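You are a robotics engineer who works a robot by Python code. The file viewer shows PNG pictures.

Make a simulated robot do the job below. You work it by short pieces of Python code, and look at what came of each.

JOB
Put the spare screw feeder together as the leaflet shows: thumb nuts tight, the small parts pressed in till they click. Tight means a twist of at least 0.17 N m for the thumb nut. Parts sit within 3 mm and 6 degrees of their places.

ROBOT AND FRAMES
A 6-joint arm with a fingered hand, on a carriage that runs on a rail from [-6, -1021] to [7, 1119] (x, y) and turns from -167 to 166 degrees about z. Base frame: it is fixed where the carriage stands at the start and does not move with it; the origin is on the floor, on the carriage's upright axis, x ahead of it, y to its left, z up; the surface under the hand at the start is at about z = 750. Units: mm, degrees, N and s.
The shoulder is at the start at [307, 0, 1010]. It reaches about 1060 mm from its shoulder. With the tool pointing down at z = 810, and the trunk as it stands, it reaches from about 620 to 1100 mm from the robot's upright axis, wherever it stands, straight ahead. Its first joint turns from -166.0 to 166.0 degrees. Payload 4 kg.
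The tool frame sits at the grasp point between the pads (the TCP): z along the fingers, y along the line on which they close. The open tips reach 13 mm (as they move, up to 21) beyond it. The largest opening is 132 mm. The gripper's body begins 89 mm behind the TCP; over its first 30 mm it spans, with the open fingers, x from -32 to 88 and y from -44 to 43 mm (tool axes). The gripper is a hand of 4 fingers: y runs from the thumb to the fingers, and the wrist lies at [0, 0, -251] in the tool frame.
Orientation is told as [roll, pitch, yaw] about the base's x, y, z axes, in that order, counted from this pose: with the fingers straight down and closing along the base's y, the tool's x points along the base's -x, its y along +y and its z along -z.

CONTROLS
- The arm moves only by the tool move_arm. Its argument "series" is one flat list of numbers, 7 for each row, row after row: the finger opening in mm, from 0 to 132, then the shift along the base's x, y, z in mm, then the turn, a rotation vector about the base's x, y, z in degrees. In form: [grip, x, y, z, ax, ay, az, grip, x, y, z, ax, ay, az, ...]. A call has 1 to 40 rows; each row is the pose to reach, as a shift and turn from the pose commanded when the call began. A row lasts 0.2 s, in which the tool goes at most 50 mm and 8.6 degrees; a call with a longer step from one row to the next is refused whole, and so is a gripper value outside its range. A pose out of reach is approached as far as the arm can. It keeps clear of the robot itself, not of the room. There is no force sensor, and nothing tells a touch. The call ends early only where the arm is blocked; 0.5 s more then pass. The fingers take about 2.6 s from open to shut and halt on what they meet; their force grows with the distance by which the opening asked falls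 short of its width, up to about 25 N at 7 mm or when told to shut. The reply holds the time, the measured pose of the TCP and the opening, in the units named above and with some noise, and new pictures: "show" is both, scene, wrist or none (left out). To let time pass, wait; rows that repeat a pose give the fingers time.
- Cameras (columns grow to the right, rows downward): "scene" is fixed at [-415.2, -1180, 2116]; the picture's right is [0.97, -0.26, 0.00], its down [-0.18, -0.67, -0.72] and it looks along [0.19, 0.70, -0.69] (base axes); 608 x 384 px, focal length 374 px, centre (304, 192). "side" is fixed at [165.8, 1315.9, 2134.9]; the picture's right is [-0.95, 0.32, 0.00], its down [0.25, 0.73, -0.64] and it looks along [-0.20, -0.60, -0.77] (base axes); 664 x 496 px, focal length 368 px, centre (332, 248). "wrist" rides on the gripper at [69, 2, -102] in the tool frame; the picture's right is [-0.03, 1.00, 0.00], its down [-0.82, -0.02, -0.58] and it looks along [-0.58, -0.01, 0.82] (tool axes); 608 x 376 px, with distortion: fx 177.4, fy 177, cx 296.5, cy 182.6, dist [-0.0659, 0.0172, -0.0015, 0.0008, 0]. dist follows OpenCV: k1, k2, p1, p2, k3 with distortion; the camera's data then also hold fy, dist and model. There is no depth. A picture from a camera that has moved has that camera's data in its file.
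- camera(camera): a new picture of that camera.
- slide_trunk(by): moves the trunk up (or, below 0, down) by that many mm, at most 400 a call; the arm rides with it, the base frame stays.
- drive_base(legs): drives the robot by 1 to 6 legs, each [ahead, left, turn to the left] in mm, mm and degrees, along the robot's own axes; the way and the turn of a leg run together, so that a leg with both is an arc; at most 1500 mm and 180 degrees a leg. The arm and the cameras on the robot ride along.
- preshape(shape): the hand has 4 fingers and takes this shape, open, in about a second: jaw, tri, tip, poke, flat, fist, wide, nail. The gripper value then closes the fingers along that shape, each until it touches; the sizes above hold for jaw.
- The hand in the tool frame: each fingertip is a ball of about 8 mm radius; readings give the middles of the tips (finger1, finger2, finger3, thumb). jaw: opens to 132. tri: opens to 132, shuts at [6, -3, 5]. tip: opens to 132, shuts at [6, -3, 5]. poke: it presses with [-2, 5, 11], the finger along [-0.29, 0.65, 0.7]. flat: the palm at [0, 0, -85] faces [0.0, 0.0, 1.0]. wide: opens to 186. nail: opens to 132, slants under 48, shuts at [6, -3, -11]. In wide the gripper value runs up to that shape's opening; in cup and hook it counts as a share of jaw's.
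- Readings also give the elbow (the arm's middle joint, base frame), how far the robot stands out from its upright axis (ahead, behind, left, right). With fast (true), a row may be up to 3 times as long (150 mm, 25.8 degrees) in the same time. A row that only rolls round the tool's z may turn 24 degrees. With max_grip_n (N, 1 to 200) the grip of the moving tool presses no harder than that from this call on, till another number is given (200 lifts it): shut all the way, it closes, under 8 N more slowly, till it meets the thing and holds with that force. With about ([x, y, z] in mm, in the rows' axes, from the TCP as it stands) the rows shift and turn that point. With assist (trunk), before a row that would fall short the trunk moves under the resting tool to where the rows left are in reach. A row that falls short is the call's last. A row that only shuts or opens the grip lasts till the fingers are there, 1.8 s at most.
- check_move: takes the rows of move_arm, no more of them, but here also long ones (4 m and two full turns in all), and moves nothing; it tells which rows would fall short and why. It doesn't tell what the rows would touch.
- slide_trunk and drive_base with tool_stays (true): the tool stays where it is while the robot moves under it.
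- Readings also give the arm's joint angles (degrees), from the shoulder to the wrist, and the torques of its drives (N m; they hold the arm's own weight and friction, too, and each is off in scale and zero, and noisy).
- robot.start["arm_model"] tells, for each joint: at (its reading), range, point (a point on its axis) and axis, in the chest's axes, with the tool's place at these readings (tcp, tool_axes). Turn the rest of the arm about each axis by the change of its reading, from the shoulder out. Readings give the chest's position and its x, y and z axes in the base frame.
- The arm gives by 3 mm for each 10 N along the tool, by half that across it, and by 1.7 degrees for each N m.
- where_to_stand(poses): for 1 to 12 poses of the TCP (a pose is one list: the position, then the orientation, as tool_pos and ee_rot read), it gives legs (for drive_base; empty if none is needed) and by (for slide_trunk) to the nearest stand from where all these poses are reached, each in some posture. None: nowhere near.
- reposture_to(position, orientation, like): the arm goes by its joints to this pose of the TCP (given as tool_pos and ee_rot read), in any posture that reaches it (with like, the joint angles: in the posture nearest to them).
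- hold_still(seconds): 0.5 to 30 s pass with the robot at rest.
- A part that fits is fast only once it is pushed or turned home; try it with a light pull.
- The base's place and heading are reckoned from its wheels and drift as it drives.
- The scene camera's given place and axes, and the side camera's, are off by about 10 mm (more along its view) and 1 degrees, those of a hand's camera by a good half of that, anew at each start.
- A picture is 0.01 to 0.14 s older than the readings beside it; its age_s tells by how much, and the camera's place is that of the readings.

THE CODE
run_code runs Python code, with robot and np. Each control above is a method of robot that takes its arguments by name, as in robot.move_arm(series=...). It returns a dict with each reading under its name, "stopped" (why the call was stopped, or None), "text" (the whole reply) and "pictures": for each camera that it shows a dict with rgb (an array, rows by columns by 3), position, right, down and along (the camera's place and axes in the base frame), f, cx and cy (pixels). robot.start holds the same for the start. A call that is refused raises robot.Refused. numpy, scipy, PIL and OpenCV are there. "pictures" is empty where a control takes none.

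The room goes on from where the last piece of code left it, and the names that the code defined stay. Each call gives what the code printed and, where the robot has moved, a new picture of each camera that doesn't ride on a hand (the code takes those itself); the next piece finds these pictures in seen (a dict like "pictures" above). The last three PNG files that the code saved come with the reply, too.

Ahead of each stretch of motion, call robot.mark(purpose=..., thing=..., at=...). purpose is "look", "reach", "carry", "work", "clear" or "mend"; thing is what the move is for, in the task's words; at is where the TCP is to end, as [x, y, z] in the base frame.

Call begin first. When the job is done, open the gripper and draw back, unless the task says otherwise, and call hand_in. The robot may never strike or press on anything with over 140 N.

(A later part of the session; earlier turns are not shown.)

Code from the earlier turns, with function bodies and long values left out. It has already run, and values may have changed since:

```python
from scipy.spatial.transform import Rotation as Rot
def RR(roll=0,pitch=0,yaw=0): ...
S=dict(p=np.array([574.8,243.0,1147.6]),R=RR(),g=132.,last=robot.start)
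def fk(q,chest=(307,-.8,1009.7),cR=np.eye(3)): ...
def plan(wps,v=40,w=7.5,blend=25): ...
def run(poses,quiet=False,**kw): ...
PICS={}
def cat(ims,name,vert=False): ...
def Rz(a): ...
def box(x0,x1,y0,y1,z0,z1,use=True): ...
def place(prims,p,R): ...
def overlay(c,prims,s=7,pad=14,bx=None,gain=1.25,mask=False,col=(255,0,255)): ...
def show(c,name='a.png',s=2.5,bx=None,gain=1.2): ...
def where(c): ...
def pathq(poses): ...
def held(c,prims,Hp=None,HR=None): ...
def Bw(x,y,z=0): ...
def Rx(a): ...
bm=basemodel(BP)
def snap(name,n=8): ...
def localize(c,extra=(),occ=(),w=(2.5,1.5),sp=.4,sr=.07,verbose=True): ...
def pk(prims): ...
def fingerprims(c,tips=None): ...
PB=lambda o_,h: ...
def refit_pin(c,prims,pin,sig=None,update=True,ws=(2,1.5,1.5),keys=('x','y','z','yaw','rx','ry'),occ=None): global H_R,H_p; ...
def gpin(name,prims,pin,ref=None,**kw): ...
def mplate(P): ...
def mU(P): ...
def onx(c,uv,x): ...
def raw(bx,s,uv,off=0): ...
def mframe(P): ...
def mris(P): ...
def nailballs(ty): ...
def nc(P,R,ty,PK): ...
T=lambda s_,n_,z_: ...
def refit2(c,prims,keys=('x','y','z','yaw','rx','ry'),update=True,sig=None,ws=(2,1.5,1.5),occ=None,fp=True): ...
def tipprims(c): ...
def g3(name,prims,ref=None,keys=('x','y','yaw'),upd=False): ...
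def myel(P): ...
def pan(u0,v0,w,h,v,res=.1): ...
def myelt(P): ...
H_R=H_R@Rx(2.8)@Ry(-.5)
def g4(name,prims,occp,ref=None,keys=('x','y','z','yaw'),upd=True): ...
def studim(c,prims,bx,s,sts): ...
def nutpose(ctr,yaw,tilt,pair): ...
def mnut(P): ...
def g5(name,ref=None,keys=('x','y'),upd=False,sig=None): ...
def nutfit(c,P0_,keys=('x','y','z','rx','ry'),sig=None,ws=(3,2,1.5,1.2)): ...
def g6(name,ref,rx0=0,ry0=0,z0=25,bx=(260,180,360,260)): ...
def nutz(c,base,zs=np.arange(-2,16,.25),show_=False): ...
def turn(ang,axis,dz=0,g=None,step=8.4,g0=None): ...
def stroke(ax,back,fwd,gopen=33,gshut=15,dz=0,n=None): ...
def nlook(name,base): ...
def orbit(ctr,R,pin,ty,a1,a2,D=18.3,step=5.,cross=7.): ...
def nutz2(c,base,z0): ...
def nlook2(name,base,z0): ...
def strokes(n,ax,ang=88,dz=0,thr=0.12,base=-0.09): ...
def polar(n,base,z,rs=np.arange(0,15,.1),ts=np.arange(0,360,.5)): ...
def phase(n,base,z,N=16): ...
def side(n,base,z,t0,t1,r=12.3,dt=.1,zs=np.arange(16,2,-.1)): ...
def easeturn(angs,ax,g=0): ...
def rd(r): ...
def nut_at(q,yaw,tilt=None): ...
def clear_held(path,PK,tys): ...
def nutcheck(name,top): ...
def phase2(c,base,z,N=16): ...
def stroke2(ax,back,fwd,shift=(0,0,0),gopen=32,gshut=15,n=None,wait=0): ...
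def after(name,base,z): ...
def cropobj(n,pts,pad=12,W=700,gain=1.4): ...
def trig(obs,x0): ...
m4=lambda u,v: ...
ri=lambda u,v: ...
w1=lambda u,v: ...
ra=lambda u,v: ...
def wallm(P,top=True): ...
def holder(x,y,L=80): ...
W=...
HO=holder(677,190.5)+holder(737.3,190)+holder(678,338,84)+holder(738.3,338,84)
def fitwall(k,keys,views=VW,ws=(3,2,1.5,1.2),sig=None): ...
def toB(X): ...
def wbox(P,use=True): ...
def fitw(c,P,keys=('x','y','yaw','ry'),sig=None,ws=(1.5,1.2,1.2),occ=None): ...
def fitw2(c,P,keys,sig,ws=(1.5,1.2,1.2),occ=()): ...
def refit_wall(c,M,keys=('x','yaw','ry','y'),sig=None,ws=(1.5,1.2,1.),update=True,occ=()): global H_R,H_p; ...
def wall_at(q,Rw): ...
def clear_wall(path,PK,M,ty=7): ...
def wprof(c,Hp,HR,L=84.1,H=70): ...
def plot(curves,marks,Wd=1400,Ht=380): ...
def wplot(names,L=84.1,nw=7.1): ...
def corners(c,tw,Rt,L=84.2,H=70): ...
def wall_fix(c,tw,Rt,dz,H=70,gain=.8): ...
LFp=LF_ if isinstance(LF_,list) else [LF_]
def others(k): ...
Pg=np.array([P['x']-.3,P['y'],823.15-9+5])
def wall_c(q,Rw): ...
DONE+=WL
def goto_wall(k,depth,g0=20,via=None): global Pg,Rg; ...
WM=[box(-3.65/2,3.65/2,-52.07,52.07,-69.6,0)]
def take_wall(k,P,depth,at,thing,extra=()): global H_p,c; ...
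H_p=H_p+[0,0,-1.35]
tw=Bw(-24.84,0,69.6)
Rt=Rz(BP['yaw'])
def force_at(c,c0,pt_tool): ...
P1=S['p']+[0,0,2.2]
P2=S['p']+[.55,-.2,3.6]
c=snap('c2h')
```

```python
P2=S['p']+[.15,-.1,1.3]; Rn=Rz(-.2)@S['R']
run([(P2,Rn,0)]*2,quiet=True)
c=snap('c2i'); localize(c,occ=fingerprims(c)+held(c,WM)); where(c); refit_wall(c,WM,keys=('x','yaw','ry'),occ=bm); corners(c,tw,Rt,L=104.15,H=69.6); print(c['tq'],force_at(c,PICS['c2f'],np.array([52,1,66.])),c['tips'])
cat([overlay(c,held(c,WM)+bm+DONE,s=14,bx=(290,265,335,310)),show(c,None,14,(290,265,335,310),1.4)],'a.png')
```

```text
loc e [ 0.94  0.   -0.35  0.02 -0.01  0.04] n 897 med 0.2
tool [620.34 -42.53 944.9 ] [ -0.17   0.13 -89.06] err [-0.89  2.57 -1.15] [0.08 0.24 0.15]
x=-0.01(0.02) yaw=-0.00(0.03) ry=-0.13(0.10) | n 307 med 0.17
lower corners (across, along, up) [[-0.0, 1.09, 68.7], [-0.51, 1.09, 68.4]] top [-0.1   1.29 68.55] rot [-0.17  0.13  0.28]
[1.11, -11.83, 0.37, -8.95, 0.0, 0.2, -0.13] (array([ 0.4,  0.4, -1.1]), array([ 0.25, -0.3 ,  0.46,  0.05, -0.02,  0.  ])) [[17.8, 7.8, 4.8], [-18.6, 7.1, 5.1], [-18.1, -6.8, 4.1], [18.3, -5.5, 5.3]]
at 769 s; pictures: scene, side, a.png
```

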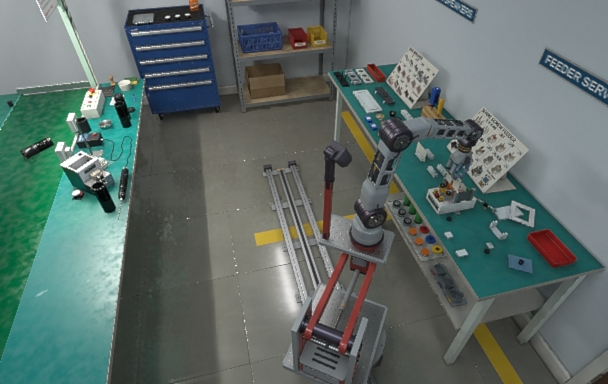

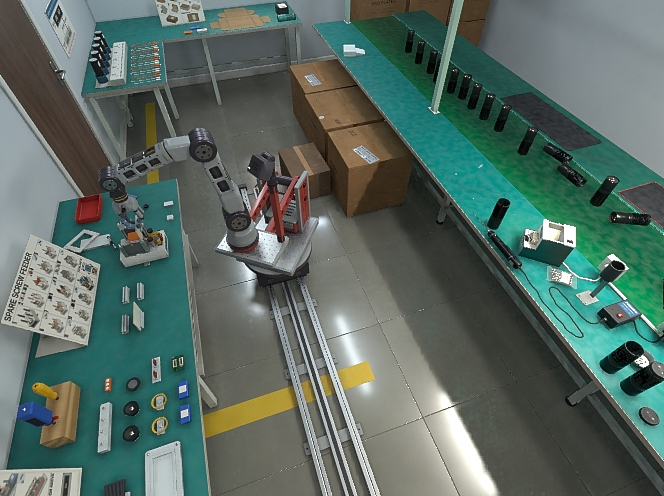

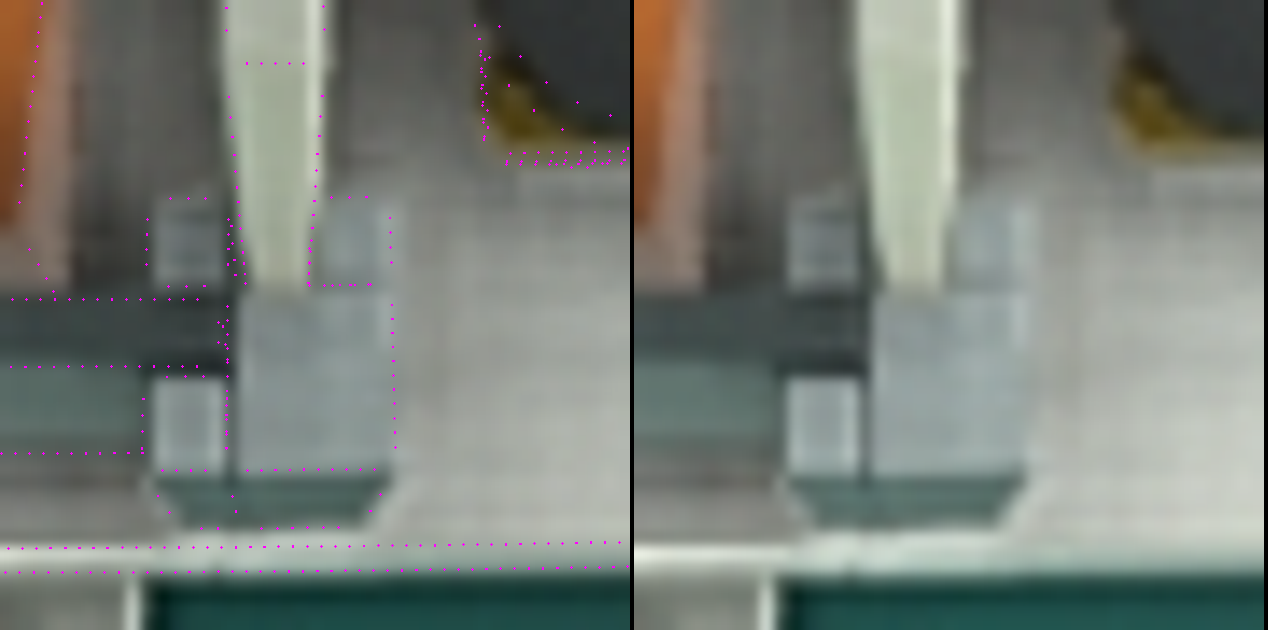

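```python
P2=S['p']+[.15,-1.1,0]
run([(P2,S['R'],0)]*2,quiet=True)
c=snap('c2j'); localize(c,occ=fingerprims(c)+held(c,WM)); where(c); refit_wall(c,WM,keys=('x','yaw','ry'),occ=bm); corners(c,tw,Rt,L=104.15,H=69.6); print(c['tq'],force_at(c,PICS['c2f'],np.array([52,1,66.])),c['tips'])
cat([overlay(c,held(c,WM)+bm+DONE,s=14,bx=(290,265,335,310)),show(c,None,14,(290,265,335,310),1.4)],'a.png')
```

```text
loc e [ 0.31  0.08 -0.38 -0.03 -0.01  0.04] n 952 med 0.21
tool [621.05 -44.22 945.  ] [ -0.21   0.15 -89.1 ] err [-0.33  1.97 -1.05] [0.1  0.28 0.11]
x=-0.00(0.02) yaw=-0.02(0.03) ry=0.34(0.10) | n 314 med 0.21
lower corners (across, along, up) [[0.19, -0.59, 68.79], [-0.2, -0.59, 68.51]] top [ 0.61 -0.4  68.65] rot [-0.15  0.51  0.21]
[1.09, -11.0, 0.47, -9.36, 0.1, 0.07, -0.17] (array([ 0.2,  0. , -0.5]), array([ 0.38,  0.24, -0.12,  0.07, -0.09, -0.05])) [[17.8, 7.8, 4.8], [-18.6, 7.1, 5.1], [-18.1, -6.8, 4.1], [18.3, -5.5, 5.3]]
at 769 s; pictures: scene, side, a.png
```

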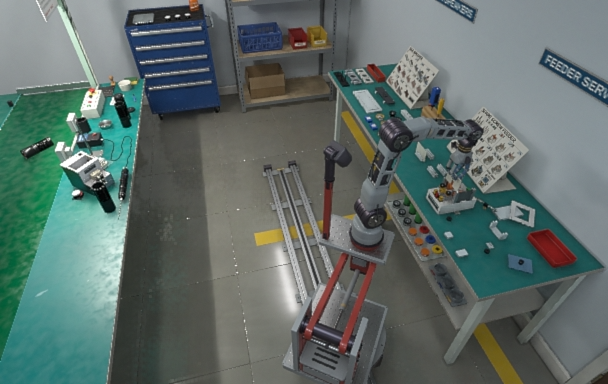

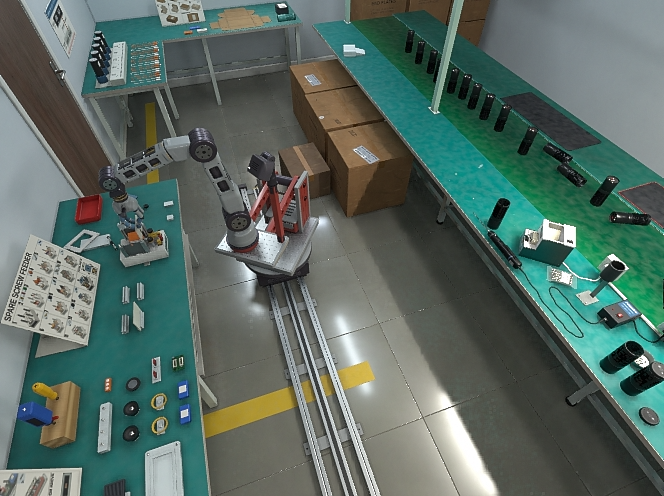

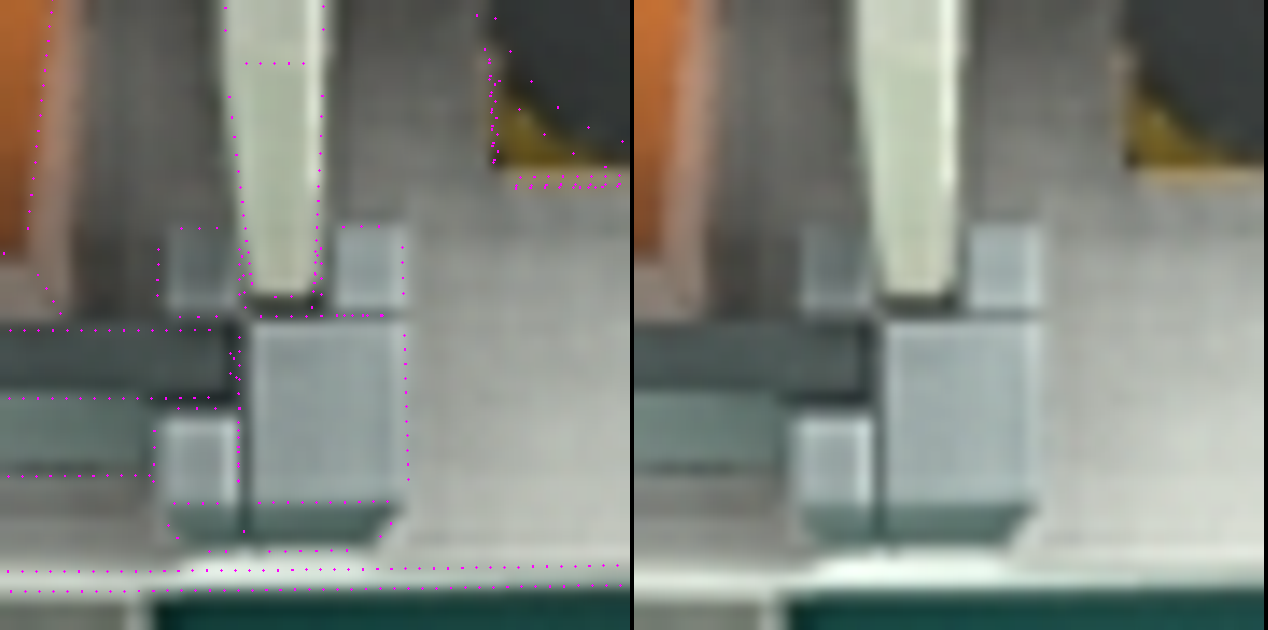

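```python
robot.mark(purpose='carry',thing='front wall',at=[float(x) for x in Bw(-24.84,0,67)])
Pn=S['p']+[-.1,.1,0]
run([(Pn+[0,0,-1.0*k],S['R'],0) for k in range(1,7)],quiet=True)
c=snap('c2k'); localize(c,occ=fingerprims(c)+held(c,WM)); where(c); refit_wall(c,WM,keys=('x','yaw','ry'),occ=bm); corners(c,tw,Rt,L=104.15,H=69.6); print(c['tq'],force_at(c,PICS['c2f'],np.array([0,1,66.])),c['tips'])
cat([overlay(c,held(c,WM)+bm+DONE,s=14,bx=(290,265,335,310)),show(c,None,14,(290,265,335,310),1.4)],'a.png')
```

```text
loc e [ 0.62  0.21 -0.62  0.02 -0.   -0.02] n 970 med 0.22
tool [620.98 -44.31 939.08] [ -0.2    0.14 -89.08] err [-0.3   1.78 -0.97] [0.09 0.27 0.12]
x=-0.07(0.02) yaw=-0.17(0.03) ry=0.11(0.11) | n 320 med 0.14
lower corners (across, along, up) [[-0.22, -0.69, 62.88], [-0.33, -0.69, 62.58]] top [ 0.47 -0.49 62.73] rot [-0.16  0.62  0.06]
[0.67, -10.92, 0.39, -8.81, 0.0, -0.01, -0.12] (array([-0.3, -0. ,  0.6]), array([-0.05, -0.18,  0.2 , -0.01, -0.02, -0.01])) [[17.8, 7.8, 4.8], [-18.6, 7.1, 5.1], [-17.8, -6.8, 5.0], [18.3, -5.5, 5.3]]
at 771 s; pictures: scene, side, a.png
```

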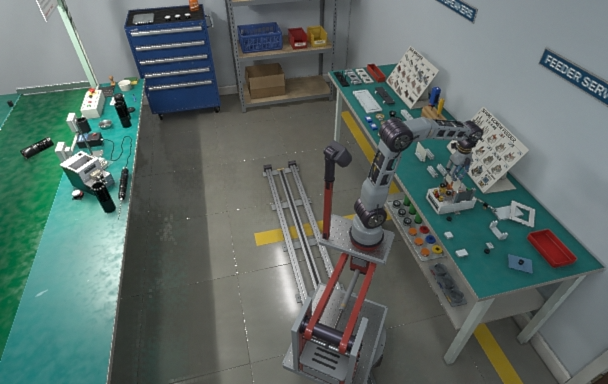

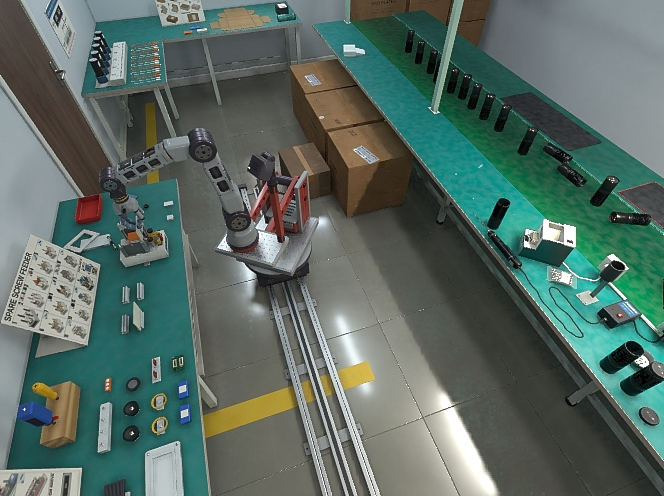

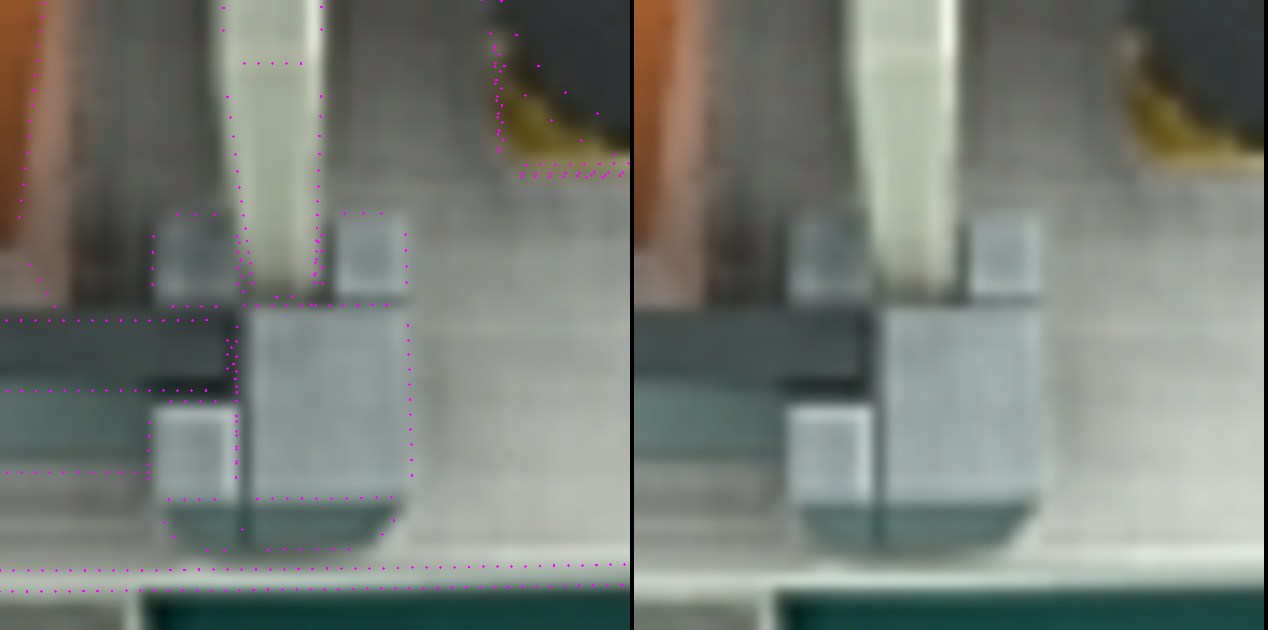

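```python
c0=c
run(plan([(S['p']+[-.2,.2,-38],None,0,3.)]),quiet=True)
c=snap('c2l'); localize(c,occ=fingerprims(c)+held(c,WM)); where(c); cs,a=corners(c,tw,Rt,L=104.15,H=69.6); F_=force_at(c,c0,np.array([0,1,66.])); print(c['tq'],F_,c['tips'])
if F_[0][2]<3:
    c0=c; h=cs[:,2].mean()
    run(plan([(S['p']+[0,0,-h+10],None,0,3.),(S['p']+[0,0,-h-.8],None,0,1.8)]),quiet=True)
    c=snap('c2m'); localize(c,occ=fingerprims(c)+held(c,WM)); where(c); cs,a=corners(c,tw,Rt,L=104.15,H=69.6); print(c['tq'],force_at(c,c0,np.array([0,1,66.])),c['tips'])
cat([overlay(c,held(c,WM)+bm+DONE+fingerprims(c),s=4.5,bx=(240,110,380,330)),wplot(['c2k','c2l',[n for n in PICS][-1]],104.15,0).resize((800,440))],'a.png')
```

```text
loc e [-0.07 -0.19  0.16 -0.01  0.04 -0.02] n 981 med 0.23
tool [620.89 -44.34 900.38] [ -0.24   0.12 -89.12] err [-0.19  1.55 -1.67] [0.07 0.31 0.09]
lower corners (across, along, up) [[-0.39, -0.74, 24.2], [-0.44, -0.75, 23.87]] top [ 0.39 -0.53 24.03] rot [-0.18  0.66  0.03]
[0.71, -11.58, 0.3, -8.86, 0.0, -0.01, -0.07] (array([ 0.1,  0. , -1. ]), array([ 0.03, -0.24,  0.28,  0.01, -0.02,  0.05])) [[17.8, 7.8, 4.8], [-18.6, 7.1, 5.1], [-17.8, -6.8, 5.0], [18.3, -5.5, 5.3]]
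loc e [ 0.33  0.02 -0.33 -0.03 -0.03 -0.05] n 1156 med 0.25
tool [620.87 -44.31 876.42] [ -0.21   0.12 -89.1 ] err [-0.21  1.59 -0.8 ] [0.07 0.28 0.1 ]
lower corners (across, along, up) [[-0.36, -0.71, 0.23], [-0.44, -0.71, -0.09]] top [ 0.36 -0.49  0.07] rot [-0.18  0.63  0.04]
[0.5, -11.96, 0.3, -8.45, -0.11, -0.07, -0.08] (array([-0.1,  0.2, -0. ]), array([-0.28, -0.37,  0.45, -0.06, -0.04, -0.01])) [[17.8, 7.8, 4.8], [-18.6, 7.1, 5.1], [-17.8, -6.8, 5.0], [18.3, -5.5, 5.3]]
at 776 s; pictures: scene, side, a.png
```

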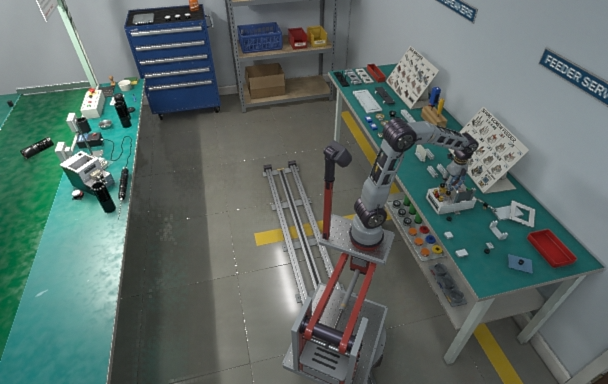

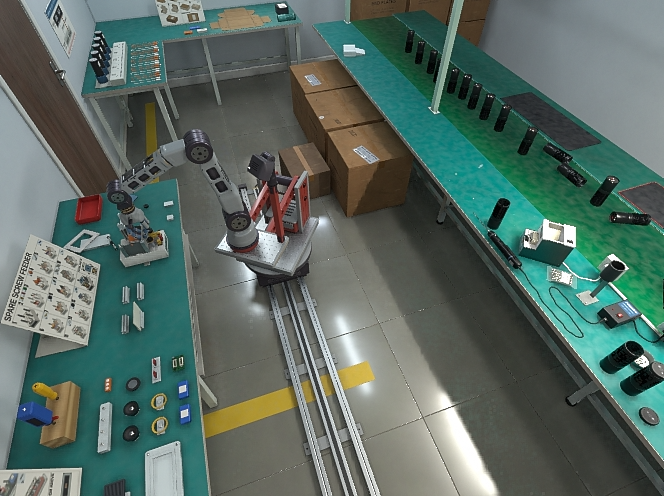

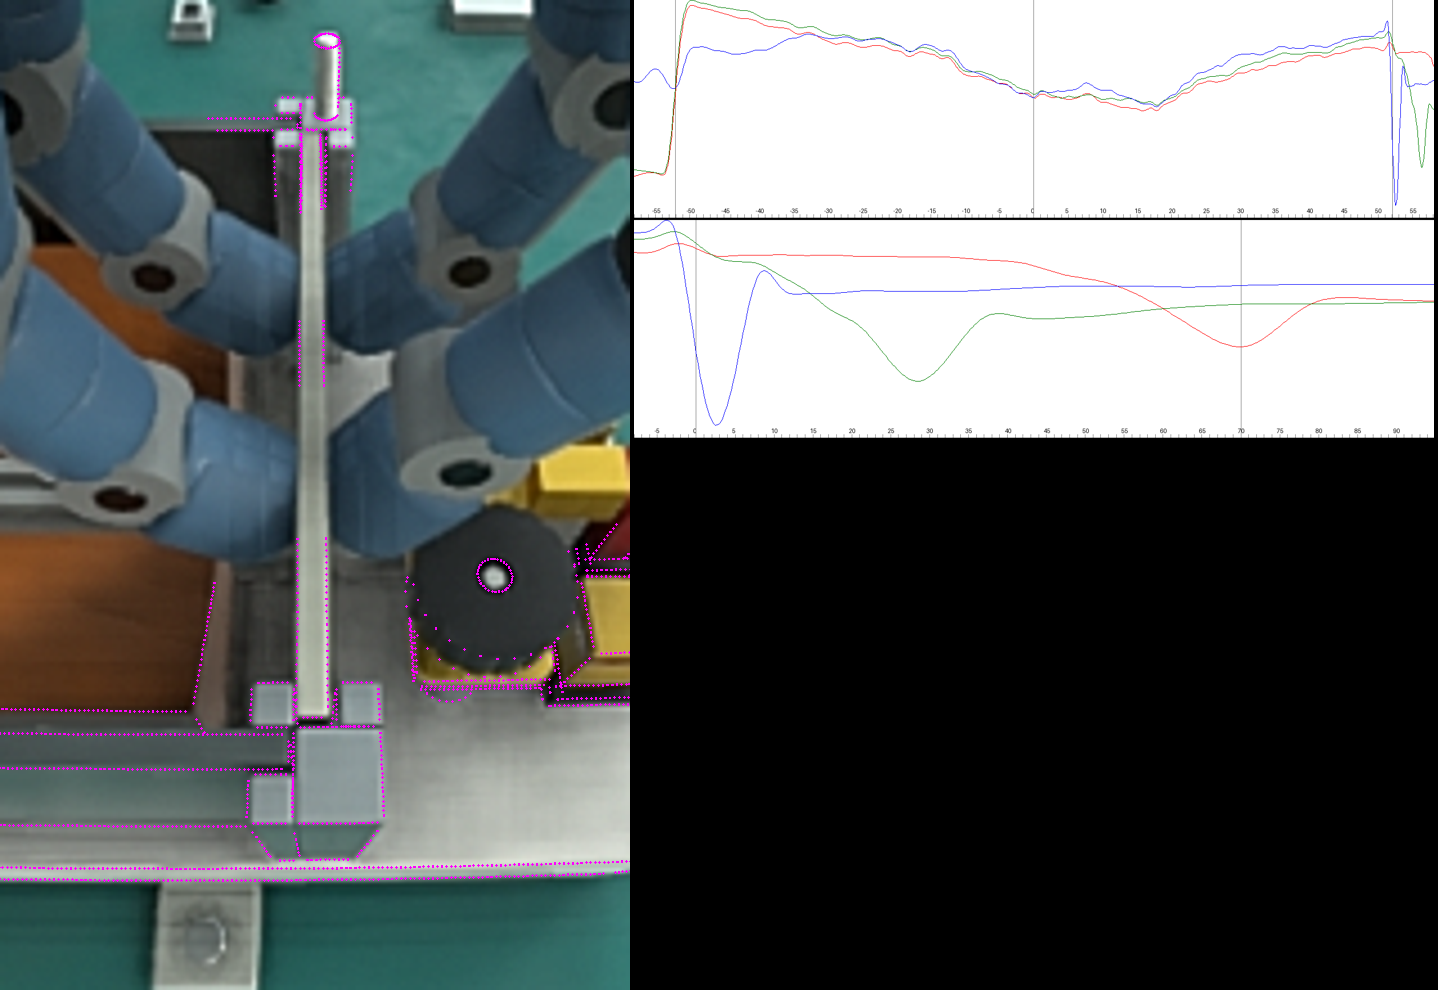

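```python
run([(S['p']+[0,0,-1.3],S['R'],0)],quiet=True); print(S['last']['joint torques'])
WF=place([box(-1.83,1.83,-52.07,52.07,-69.3,0)],Bw(-24.84,0,69.3),Rt); DONE+=WF
path1,path2=goto_wall('c1',9,g0=14,via=[([635,100,935],RR(0,0,-90),22,40),([674,310,890],RR(0,0,-90),24,40)])
robot.mark(purpose='clear',thing='front wall',at=[float(x) for x in path1[-1][0]])
run(path1,quiet=True)
robot.mark(purpose='reach',thing='rear wall',at=[float(x) for x in Pg])
r=run(path2)
c=snap('c1a'); localize(c,occ=fingerprims(c)+wbox(W['c1'])+HO); where(c); P=fitw(c,W['c1'])
overlay(c,wbox(P)+HO+fingerprims(c)+bm+DONE,s=2.,bx=(0,0,608,376)).save('a.png')
```

```text
[0.64, -10.46, 0.32, -7.77, -0.14, 0.11, -0.06]
[2.1, 4.9, 5.7, 15.0, 29.6, 30.4, 34.2, 47.3, 75.2, 102.8, 124.6, 95.0, 71.7, 60.8, 53.1, 40.4, 28.6, 21.9, 16.4]
[[ 49.32   4.31 110.8    0.05  64.82   2.22   0.  ]
 [ 49.05   2.77 106.     0.05  71.16   2.49   0.  ]
 [ 31.17   8.46  96.53   0.    75.01  21.18   0.  ]
 [ 18.53  21.37  83.22   0.    75.4   33.82   0.  ]
 [ 12.41  32.12  72.7    0.01  75.17  39.98   0.  ]]
t 782.4 pos [678.2, 342.2, 843.5] rot [-0.1, 0.4, -90.1] grip 22.7 | cmd [677.66 339.19 844.15] [  0.     0.   -90.03] | q [12.3, 32.9, 0.0, 74.1, 0.4, 72.8, 40.1] stopped: None
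loc e [-0.18  0.23 -0.51  0.13  0.02 -0.04] n 180 med 0.24
tool [677.22 341.68 842.71] [ -0.12   0.48 -90.17] err [-0.44  2.49 -1.44] [ 0.48  0.12 -0.14]
x=678.50(0.02) y=341.28(0.11) yaw=-0.39(0.04) ry=0.12(0.11) | n 365 med 0.15
at 782 s; pictures: scene, side, a.png
```

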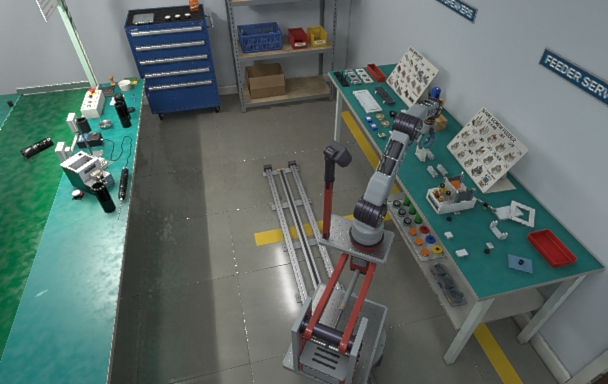

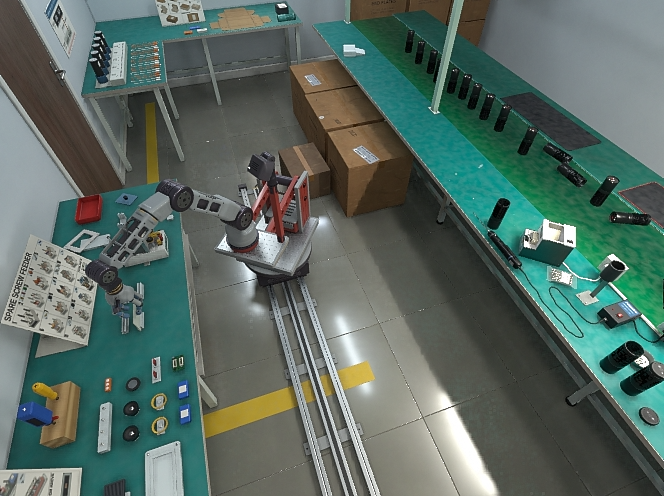

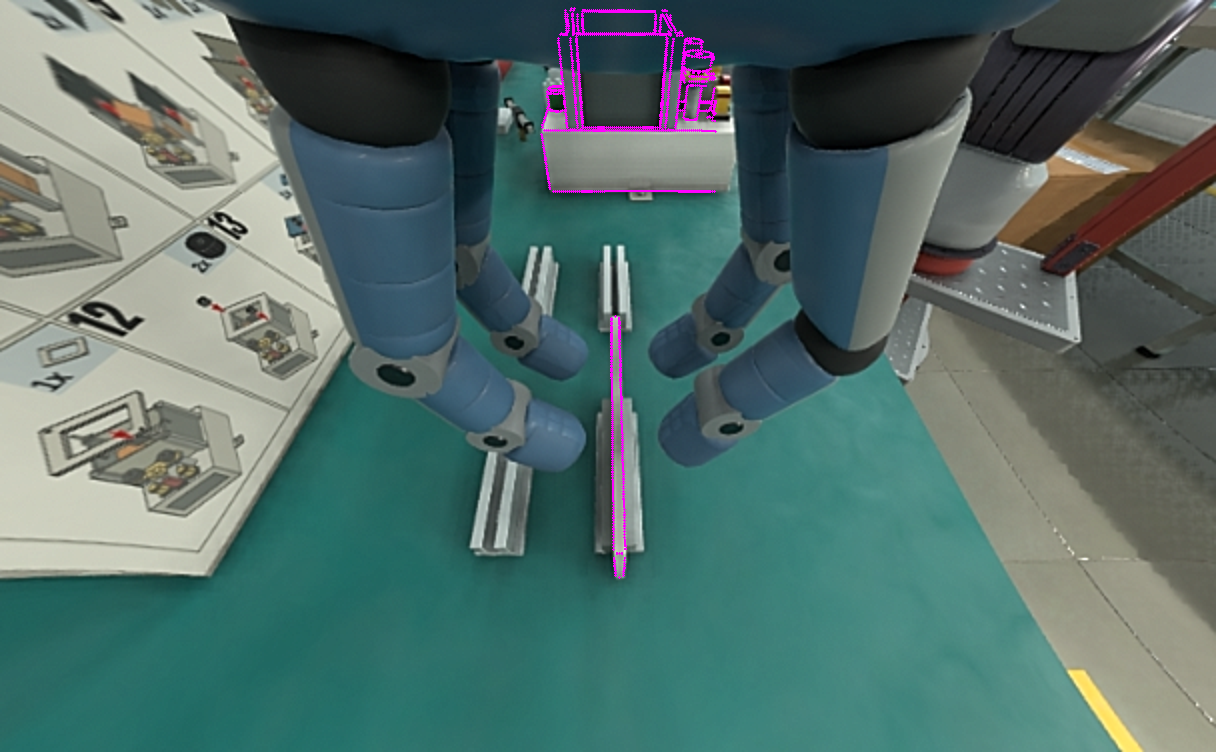

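```python
W['c1'].update(x=P['x'],y=P['y'],yaw=P['yaw'])
take_wall('c1',P,9,Bw(65.36,0,65),'rear wall')
```

```text
loc e [-0.    0.17 -0.22  0.07 -0.01 -0.  ] n 91 med 0.21
tool [678.41 340.52 818.09] [ -0.09   0.48 -90.1 ] err [-0.14  1.23 -2.35] [ 0.48  0.09 -0.07]
x=678.16(0.02) y=340.12(0.10) yaw=-0.25(0.03) ry=-0.02(0.06) | n 508 med 0.15
[-0.35 -0.26 -5.06] [[18.1, 18.0, 5.1], [-18.2, 17.7, 4.7], [-18.6, -18.0, 5.1], [18.0, -18.4, 4.7]]
hold [-0.35 -0.26 -5.06] [  0.48  -0.11 -89.85]
t 785.3 pos [679.3, 339.9, 818.0] rot [-0.1, 0.4, -90.1] grip 0.7 | cmd [678.55 339.29 820.44] [  0.     0.   -90.03] | q [12.4, 33.8, 0.0, 76.3, 0.4, 69.8, 40.0] stopped: None
loc e [-0.1   0.09  0.18 -0.02  0.01 -0.02] n 162 med 0.19
tool [678.33 340.96 844.17] [ -0.09   0.37 -90.11] err [-0.22  1.67 -2.28] [ 0.37  0.09 -0.08]
[[17.9, 7.3, 5.2], [-18.0, 7.4, 4.7], [-18.4, -7.0, 5.2], [17.5, -5.4, 3.3]]
x=1.19(0.03) yaw=0.31(0.05) ry=1.12(0.10) | n 321 med 0.24
[-0.36  0.93 -5.06]
at 787 s; pictures: scene, side, a.png
```

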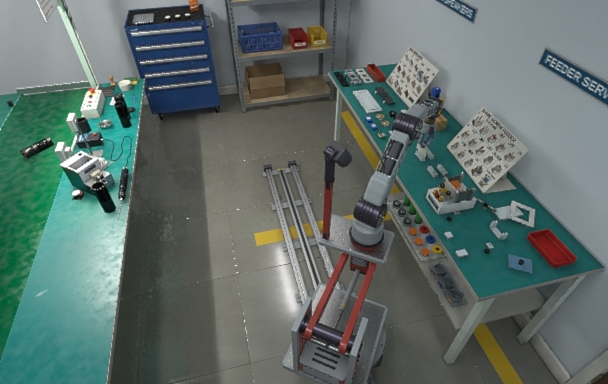

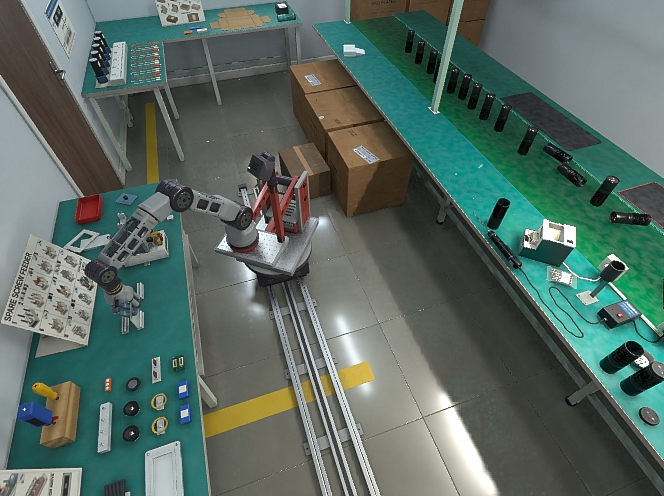

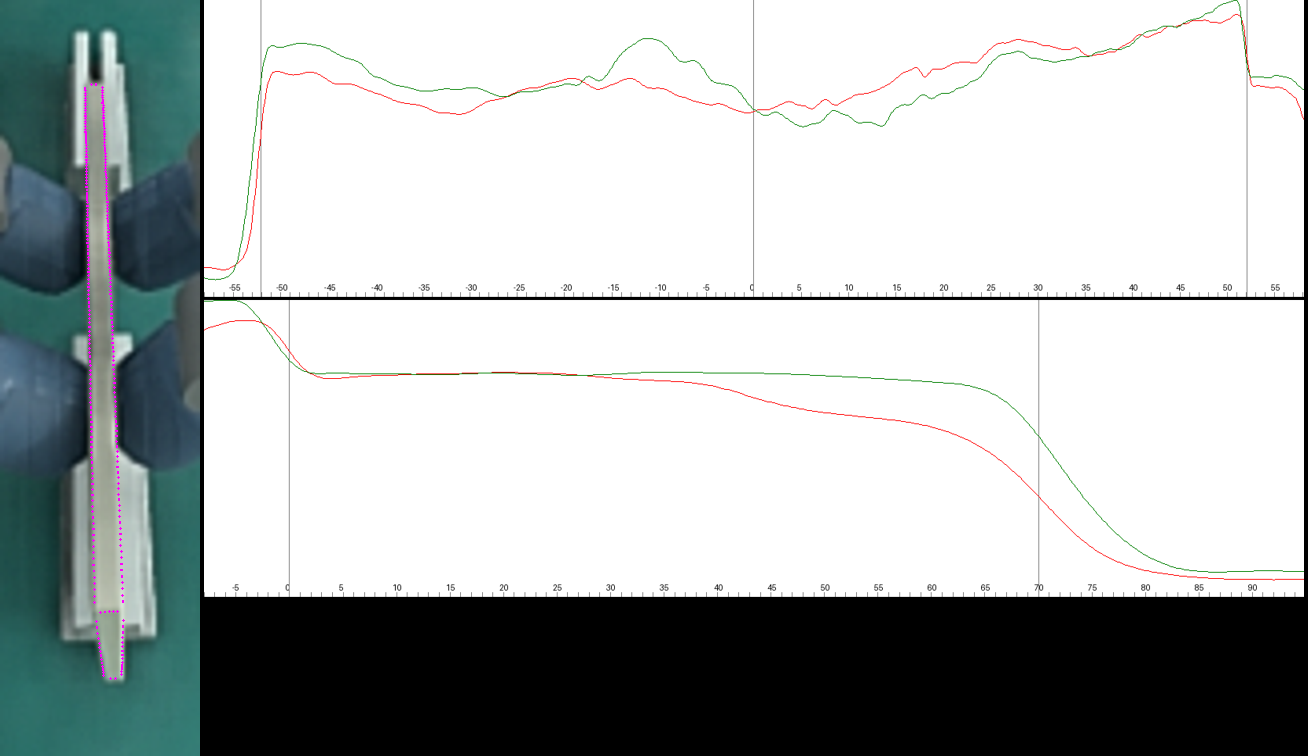

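```python
H_p=H_p+[0,0,-.65]; H_R=H_R@Rx(.28) if np.allclose(Rx(90)@[0,1,0],[0,0,1]) else None
refit_wall(c,WM,keys=('x','yaw','ry'))
tw=Bw(65.36,0,69.6); E=np.array([-.1,1.9,-1.]); ER=Rot.from_rotvec(np.radians([-.12,-.22,.05])).as_matrix()
a=wall_at([679,325,905],Rt); b=wall_at([698,130,985],Rt); c_=wall_c(tw+[-1,16,104],Rt); d_=wall_c(tw+[0,0,94],Rt); e_=wall_c(tw+[0,0,73],Rt)
path=plan([(a[0],a[1],0,25),(b[0],b[1],0,38),(c_[0],c_[1],0,30),(d_[0],d_[1],0,11),(e_[0],e_[1],0,5)])
PKw=pk(bm+DONE+others('')+LFp); cl=clear_wall([(P_+E,R_,g) for P_,R_,g in path],PKw,WM); print(cl); print(pathq(path)[::4]); assert min(min(x) for x in cl)>2.
run(path)
c=snap('c1e'); localize(c,occ=fingerprims(c)+held(c,WM)); where(c); refit_wall(c,WM,keys=('x','yaw','ry')); corners(c,tw,Rt,L=104.15,H=69.6)
cat([overlay(c,held(c,WM)+bm+DONE+fingerprims(c),s=5,bx=(255,125,370,325)),cat([wplot(['c1d','c1e'],104.15,0).resize((900,490)),show(c,None,10,(280,262,345,312),1.2)],None,True)],'a.png')
```

```text
x=0.00(0.03) yaw=-0.01(0.05) ry=0.22(0.10) | n 333 med 0.19
[(86.8, 35.6), (109.7, 58.7), (126.3, 75.2), (140.1, 88.9), (153.5, 102.6), (167.2, 116.4), (143.4, 102.7), (117.3, 73.6), (98.1, 47.1), (82.9, 25.4), (72.0, 20.2), (70.1, 19.3), (69.9, 18.7), (72.0, 17.2), (69.9, 11.6), (67.6, 8.1), (63.5, 4.7), (59.5, 3.8), (55.6, 3.8), (51.8, 3.4)]
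[[12.65 31.25 72.67 -0.28 75.61 39.98  0.  ]
 [20.58 22.31 76.83 -0.49 79.7  32.3   0.  ]
 [33.21 15.59 80.17 -0.25 82.98 19.6   0.  ]
 [45.58 13.08 83.69 -0.07 81.8   7.17  0.  ]
 [49.87 13.09 86.21  0.02 79.23  2.87  0.  ]]
t 791.1 pos [710.9, -45.4, 946.2] rot [1.1, 0.2, -90.6] grip 0.6 | cmd [710.72 -46.28 947.74] [  1.46   0.09 -90.39] | q [49.7, 13.7, 0.0, 87.9, 0.1, 77.3, 3.3] stopped: None
loc e [ 0.24  0.09 -0.48 -0.04 -0.03  0.04] n 857 med 0.22
tool [710.98 -44.68 945.9 ] [  1.15   0.12 -90.54] err [ 0.26  1.6  -1.84] [ 0.04  0.31 -0.15]
x=-0.12(0.02) yaw=-0.39(0.03) ry=0.30(0.08) | n 359 med 0.13
lower corners (across, along, up) [[-0.67, -0.39, 72.24], [0.22, -0.39, 72.09]] top [ 0.25 -0.29 72.16] rot [-0.08  0.39 -0.49]
at 791 s; pictures: scene, side, a.png
```

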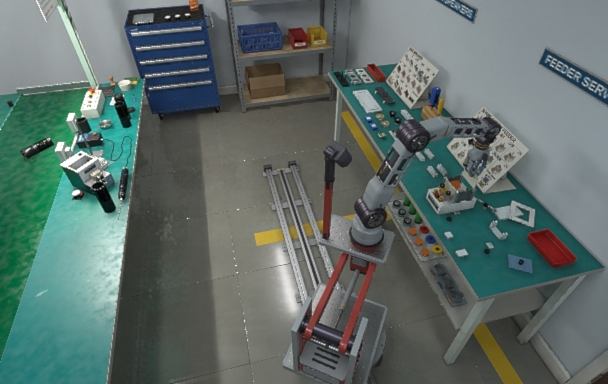

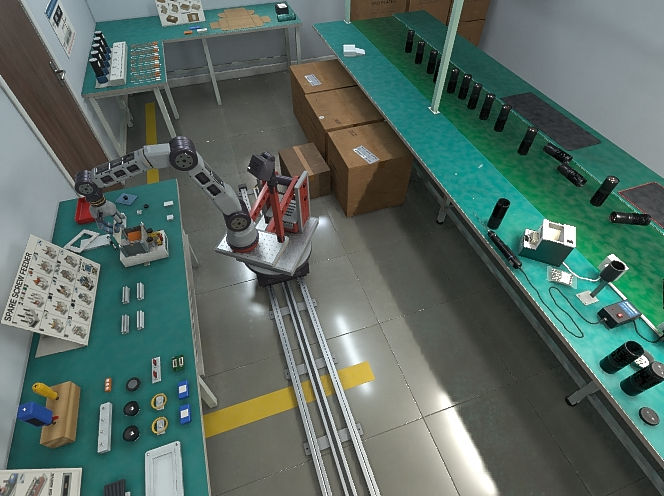

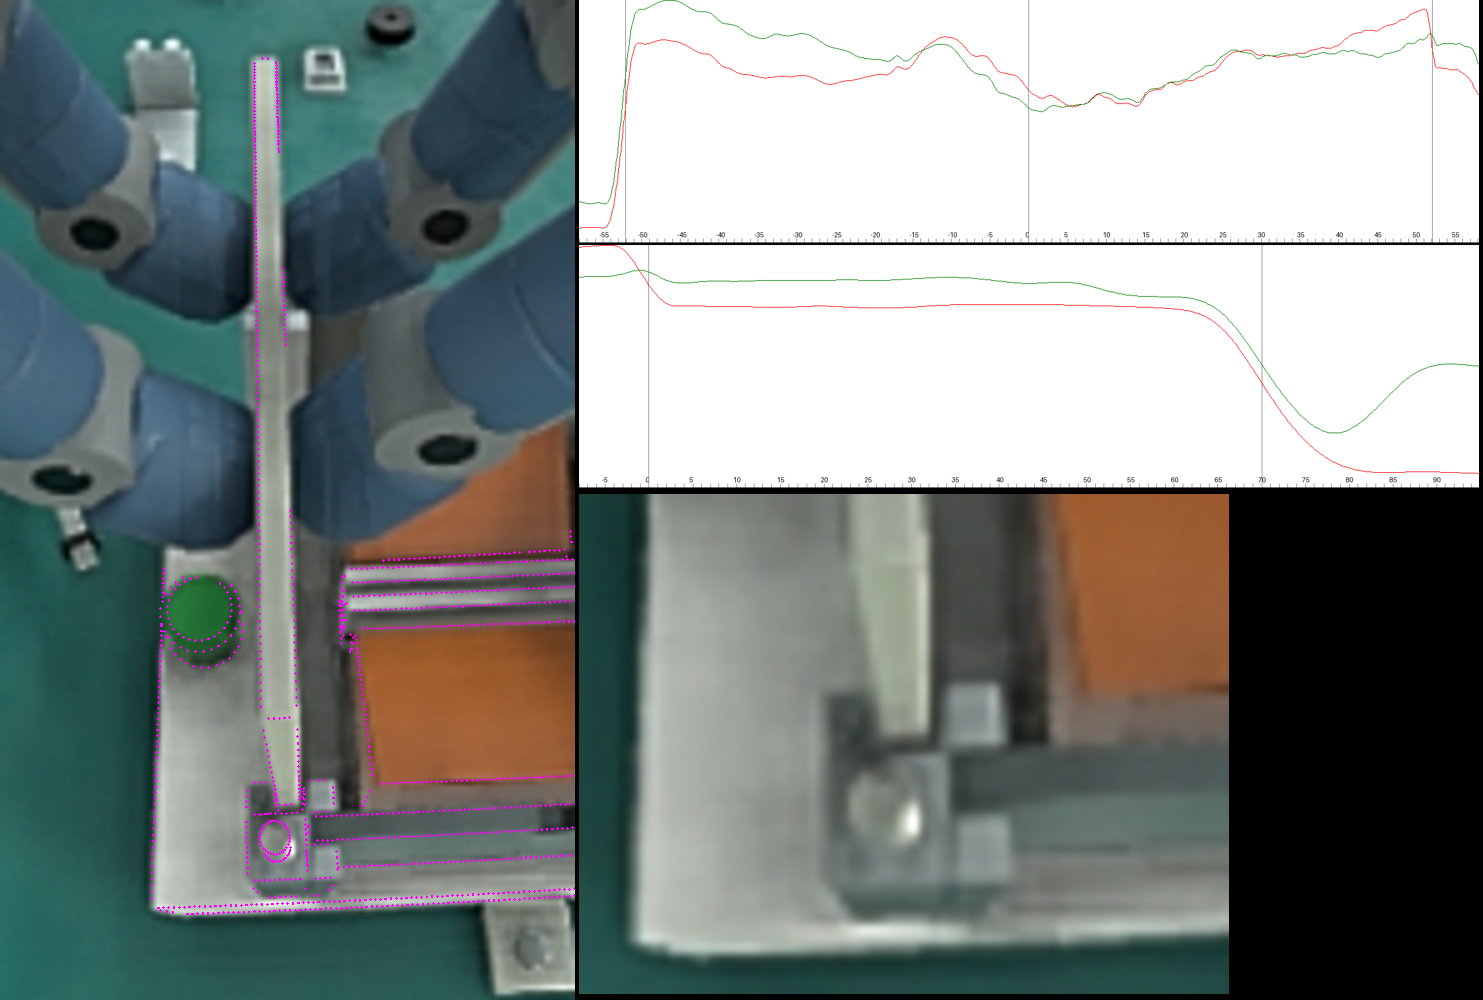

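```python
c0=c; Rn=Rz(.55)@S['R']; Pn=S['p']+[.15,0,0]
run([(Pn+[0,0,-.3],Rn,0),(Pn+[0,0,-.8],Rn,0)]+[(Pn+[0,0,-.8-1.0*k],Rn,0) for k in range(1,8)],quiet=True)
c=snap('c1g'); localize(c,occ=fingerprims(c)+held(c,WM)); where(c); refit_wall(c,WM,keys=('x','yaw','ry'),occ=bm); cs,a=corners(c,tw,Rt,L=104.15,H=69.6); print(c['tq'],force_at(c,c0,np.array([0,1,66.])),c['tips'])
cat([overlay(c,held(c,WM)+bm+DONE,s=14,bx=(290,265,335,310)),show(c,None,14,(290,265,335,310),1.4)],'a.png')
```

```text
loc e [ 0.49 -0.1  -0.36 -0.07 -0.03  0.07] n 798 med 0.21
tool [710.39 -44.02 939.07] [  1.17   0.14 -90.08] err [-0.48  2.26 -0.87] [ 0.05  0.29 -0.24]
x=0.01(0.02) yaw=0.12(0.03) ry=-0.11(0.08) | n 345 med 0.18
lower corners (across, along, up) [[-0.57, 0.29, 65.39], [-0.74, 0.29, 65.27]] top [-0.34  0.37 65.33] rot [-0.06  0.26  0.09]
[0.71, -16.43, 0.34, -8.88, 0.01, 0.02, -0.1] (array([ 0.1,  0.3, -1. ]), array([ 0.28, -0.1 ,  0.14,  0.06, -0.01, -0.06])) [[17.9, 7.3, 5.2], [-18.0, 7.4, 4.7], [-18.2, -6.0, 4.4], [17.5, -5.4, 3.3]]
at 793 s; pictures: scene, side, a.png
```

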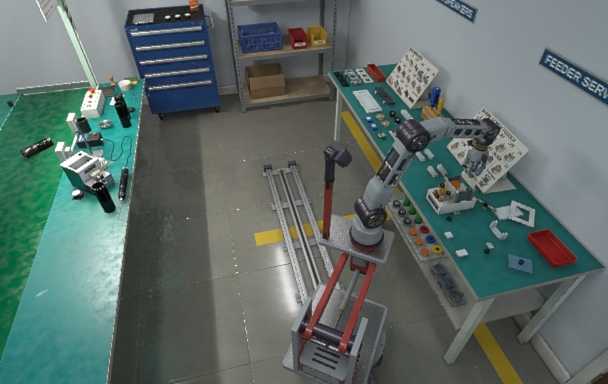

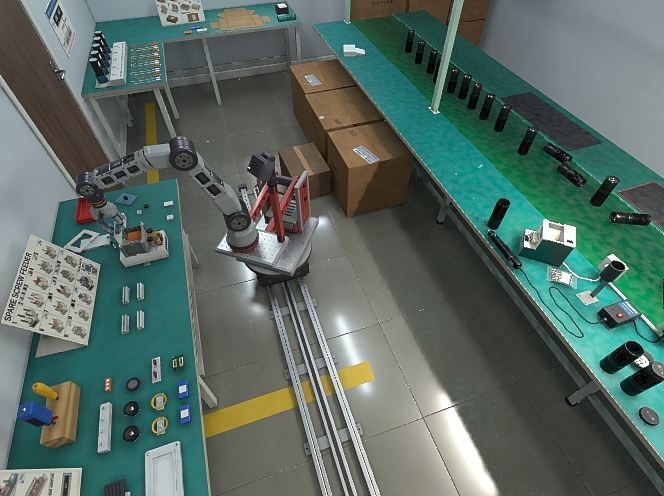

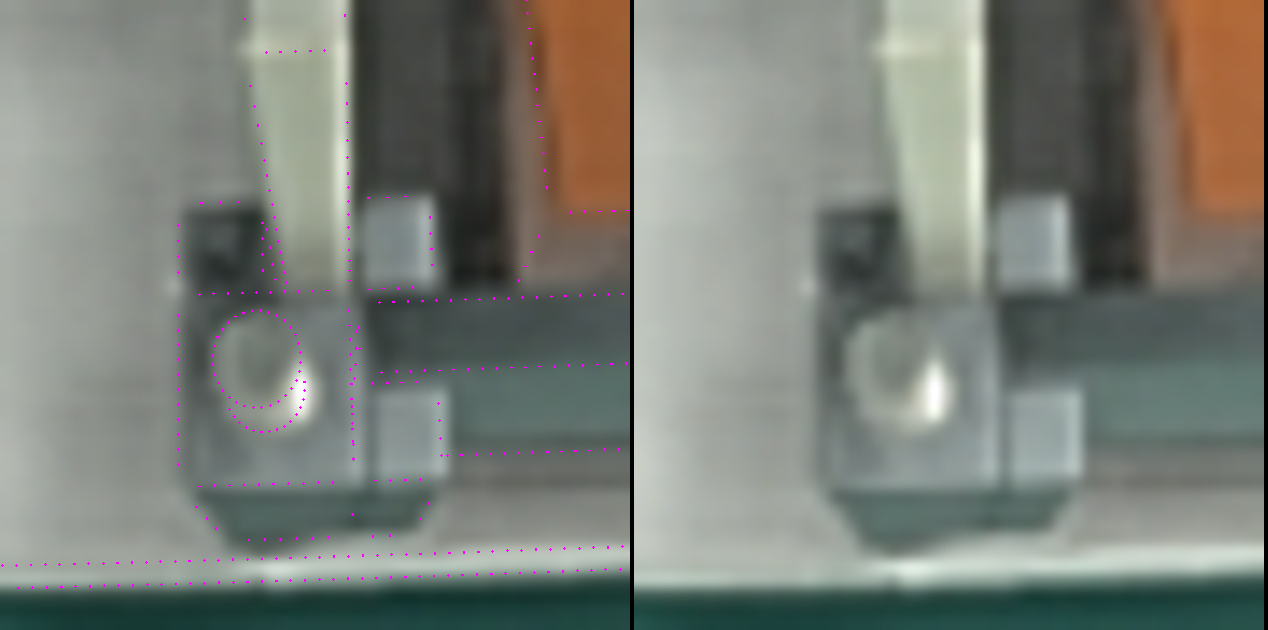

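```python
run(plan([(S['p']+[.2,-.2,-4],None,0,2.),(S['p']+[.2,-.2,-25],None,0,3.)]),quiet=True)
c=snap('c1l'); localize(c,occ=fingerprims(c)+held(c,WM)); where(c); cs,a=corners(c,tw,Rt,L=104.15,H=69.6); F_=force_at(c,c0,np.array([0,1,66.])); print(c['tq'],F_,c['tips'])
if F_[0][2]<3:
    c0=c; h=cs[:,2].mean()
    run(plan([(S['p']+[0,0,-h+6],None,0,3.2),(S['p']+[0,0,-h-1.8],None,0,1.8)]),quiet=True)
    c=snap('c1m'); localize(c,occ=fingerprims(c)+held(c,WM)); where(c); cs,a=corners(c,tw,Rt,L=104.15,H=69.6); print(c['tq'],force_at(c,c0,np.array([0,1,66.])),c['tips'])
cat([overlay(c,held(c,WM)+bm+DONE+fingerprims(c),s=4.5,bx=(240,110,380,330)),wplot(['c1g','c1l',[n for n in PICS][-1]],104.15,0).resize((800,440))],'a.png')
```

```text
loc e [-0.13  0.43 -0.44 -0.03  0.01  0.01] n 783 med 0.24
tool [711.19 -44.01 914.32] [  1.09   0.14 -90.05] err [ 0.12  2.47 -0.62] [ 0.06  0.37 -0.21]
lower corners (across, along, up) [[0.17, 0.31, 40.64], [-0.05, 0.31, 40.53]] top [ 0.47  0.38 40.58] rot [-0.06  0.33  0.12]
[0.52, -16.23, 0.59, -8.98, 0.01, -0.01, -0.09] (array([ 0. ,  0.2, -0.8]), array([ 0.14, -0.01,  0.01,  0.03, -0.  , -0.05])) [[17.9, 7.3, 5.2], [-18.0, 7.4, 4.7], [-17.9, -7.7, 5.1], [17.5, -5.4, 3.3]]
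loc e [ 0.5   0.7  -0.67  0.03 -0.01 -0.01] n 891 med 0.27
tool [710.65 -44.77 873.33] [  1.26   0.11 -90.1 ] err [-0.42  1.71  0.77] [ 0.02  0.2  -0.27]
lower corners (across, along, up) [[-0.22, -0.49, -0.33], [-0.35, -0.49, -0.5]] top [-0.09 -0.37 -0.41] rot [-0.1   0.17  0.07]
[0.59, -14.58, 0.31, -6.91, -0.09, 0.0, -0.06] (array([0.1, 0.3, 3.9]), array([-0.08, -0.4 ,  0.58, -0.02, -0.05,  0.03])) [[17.9, 7.3, 5.2], [-18.0, 7.4, 4.7], [-17.9, -7.7, 5.1], [17.5, -5.4, 3.3]]
at 799 s; pictures: scene, side, a.png
```

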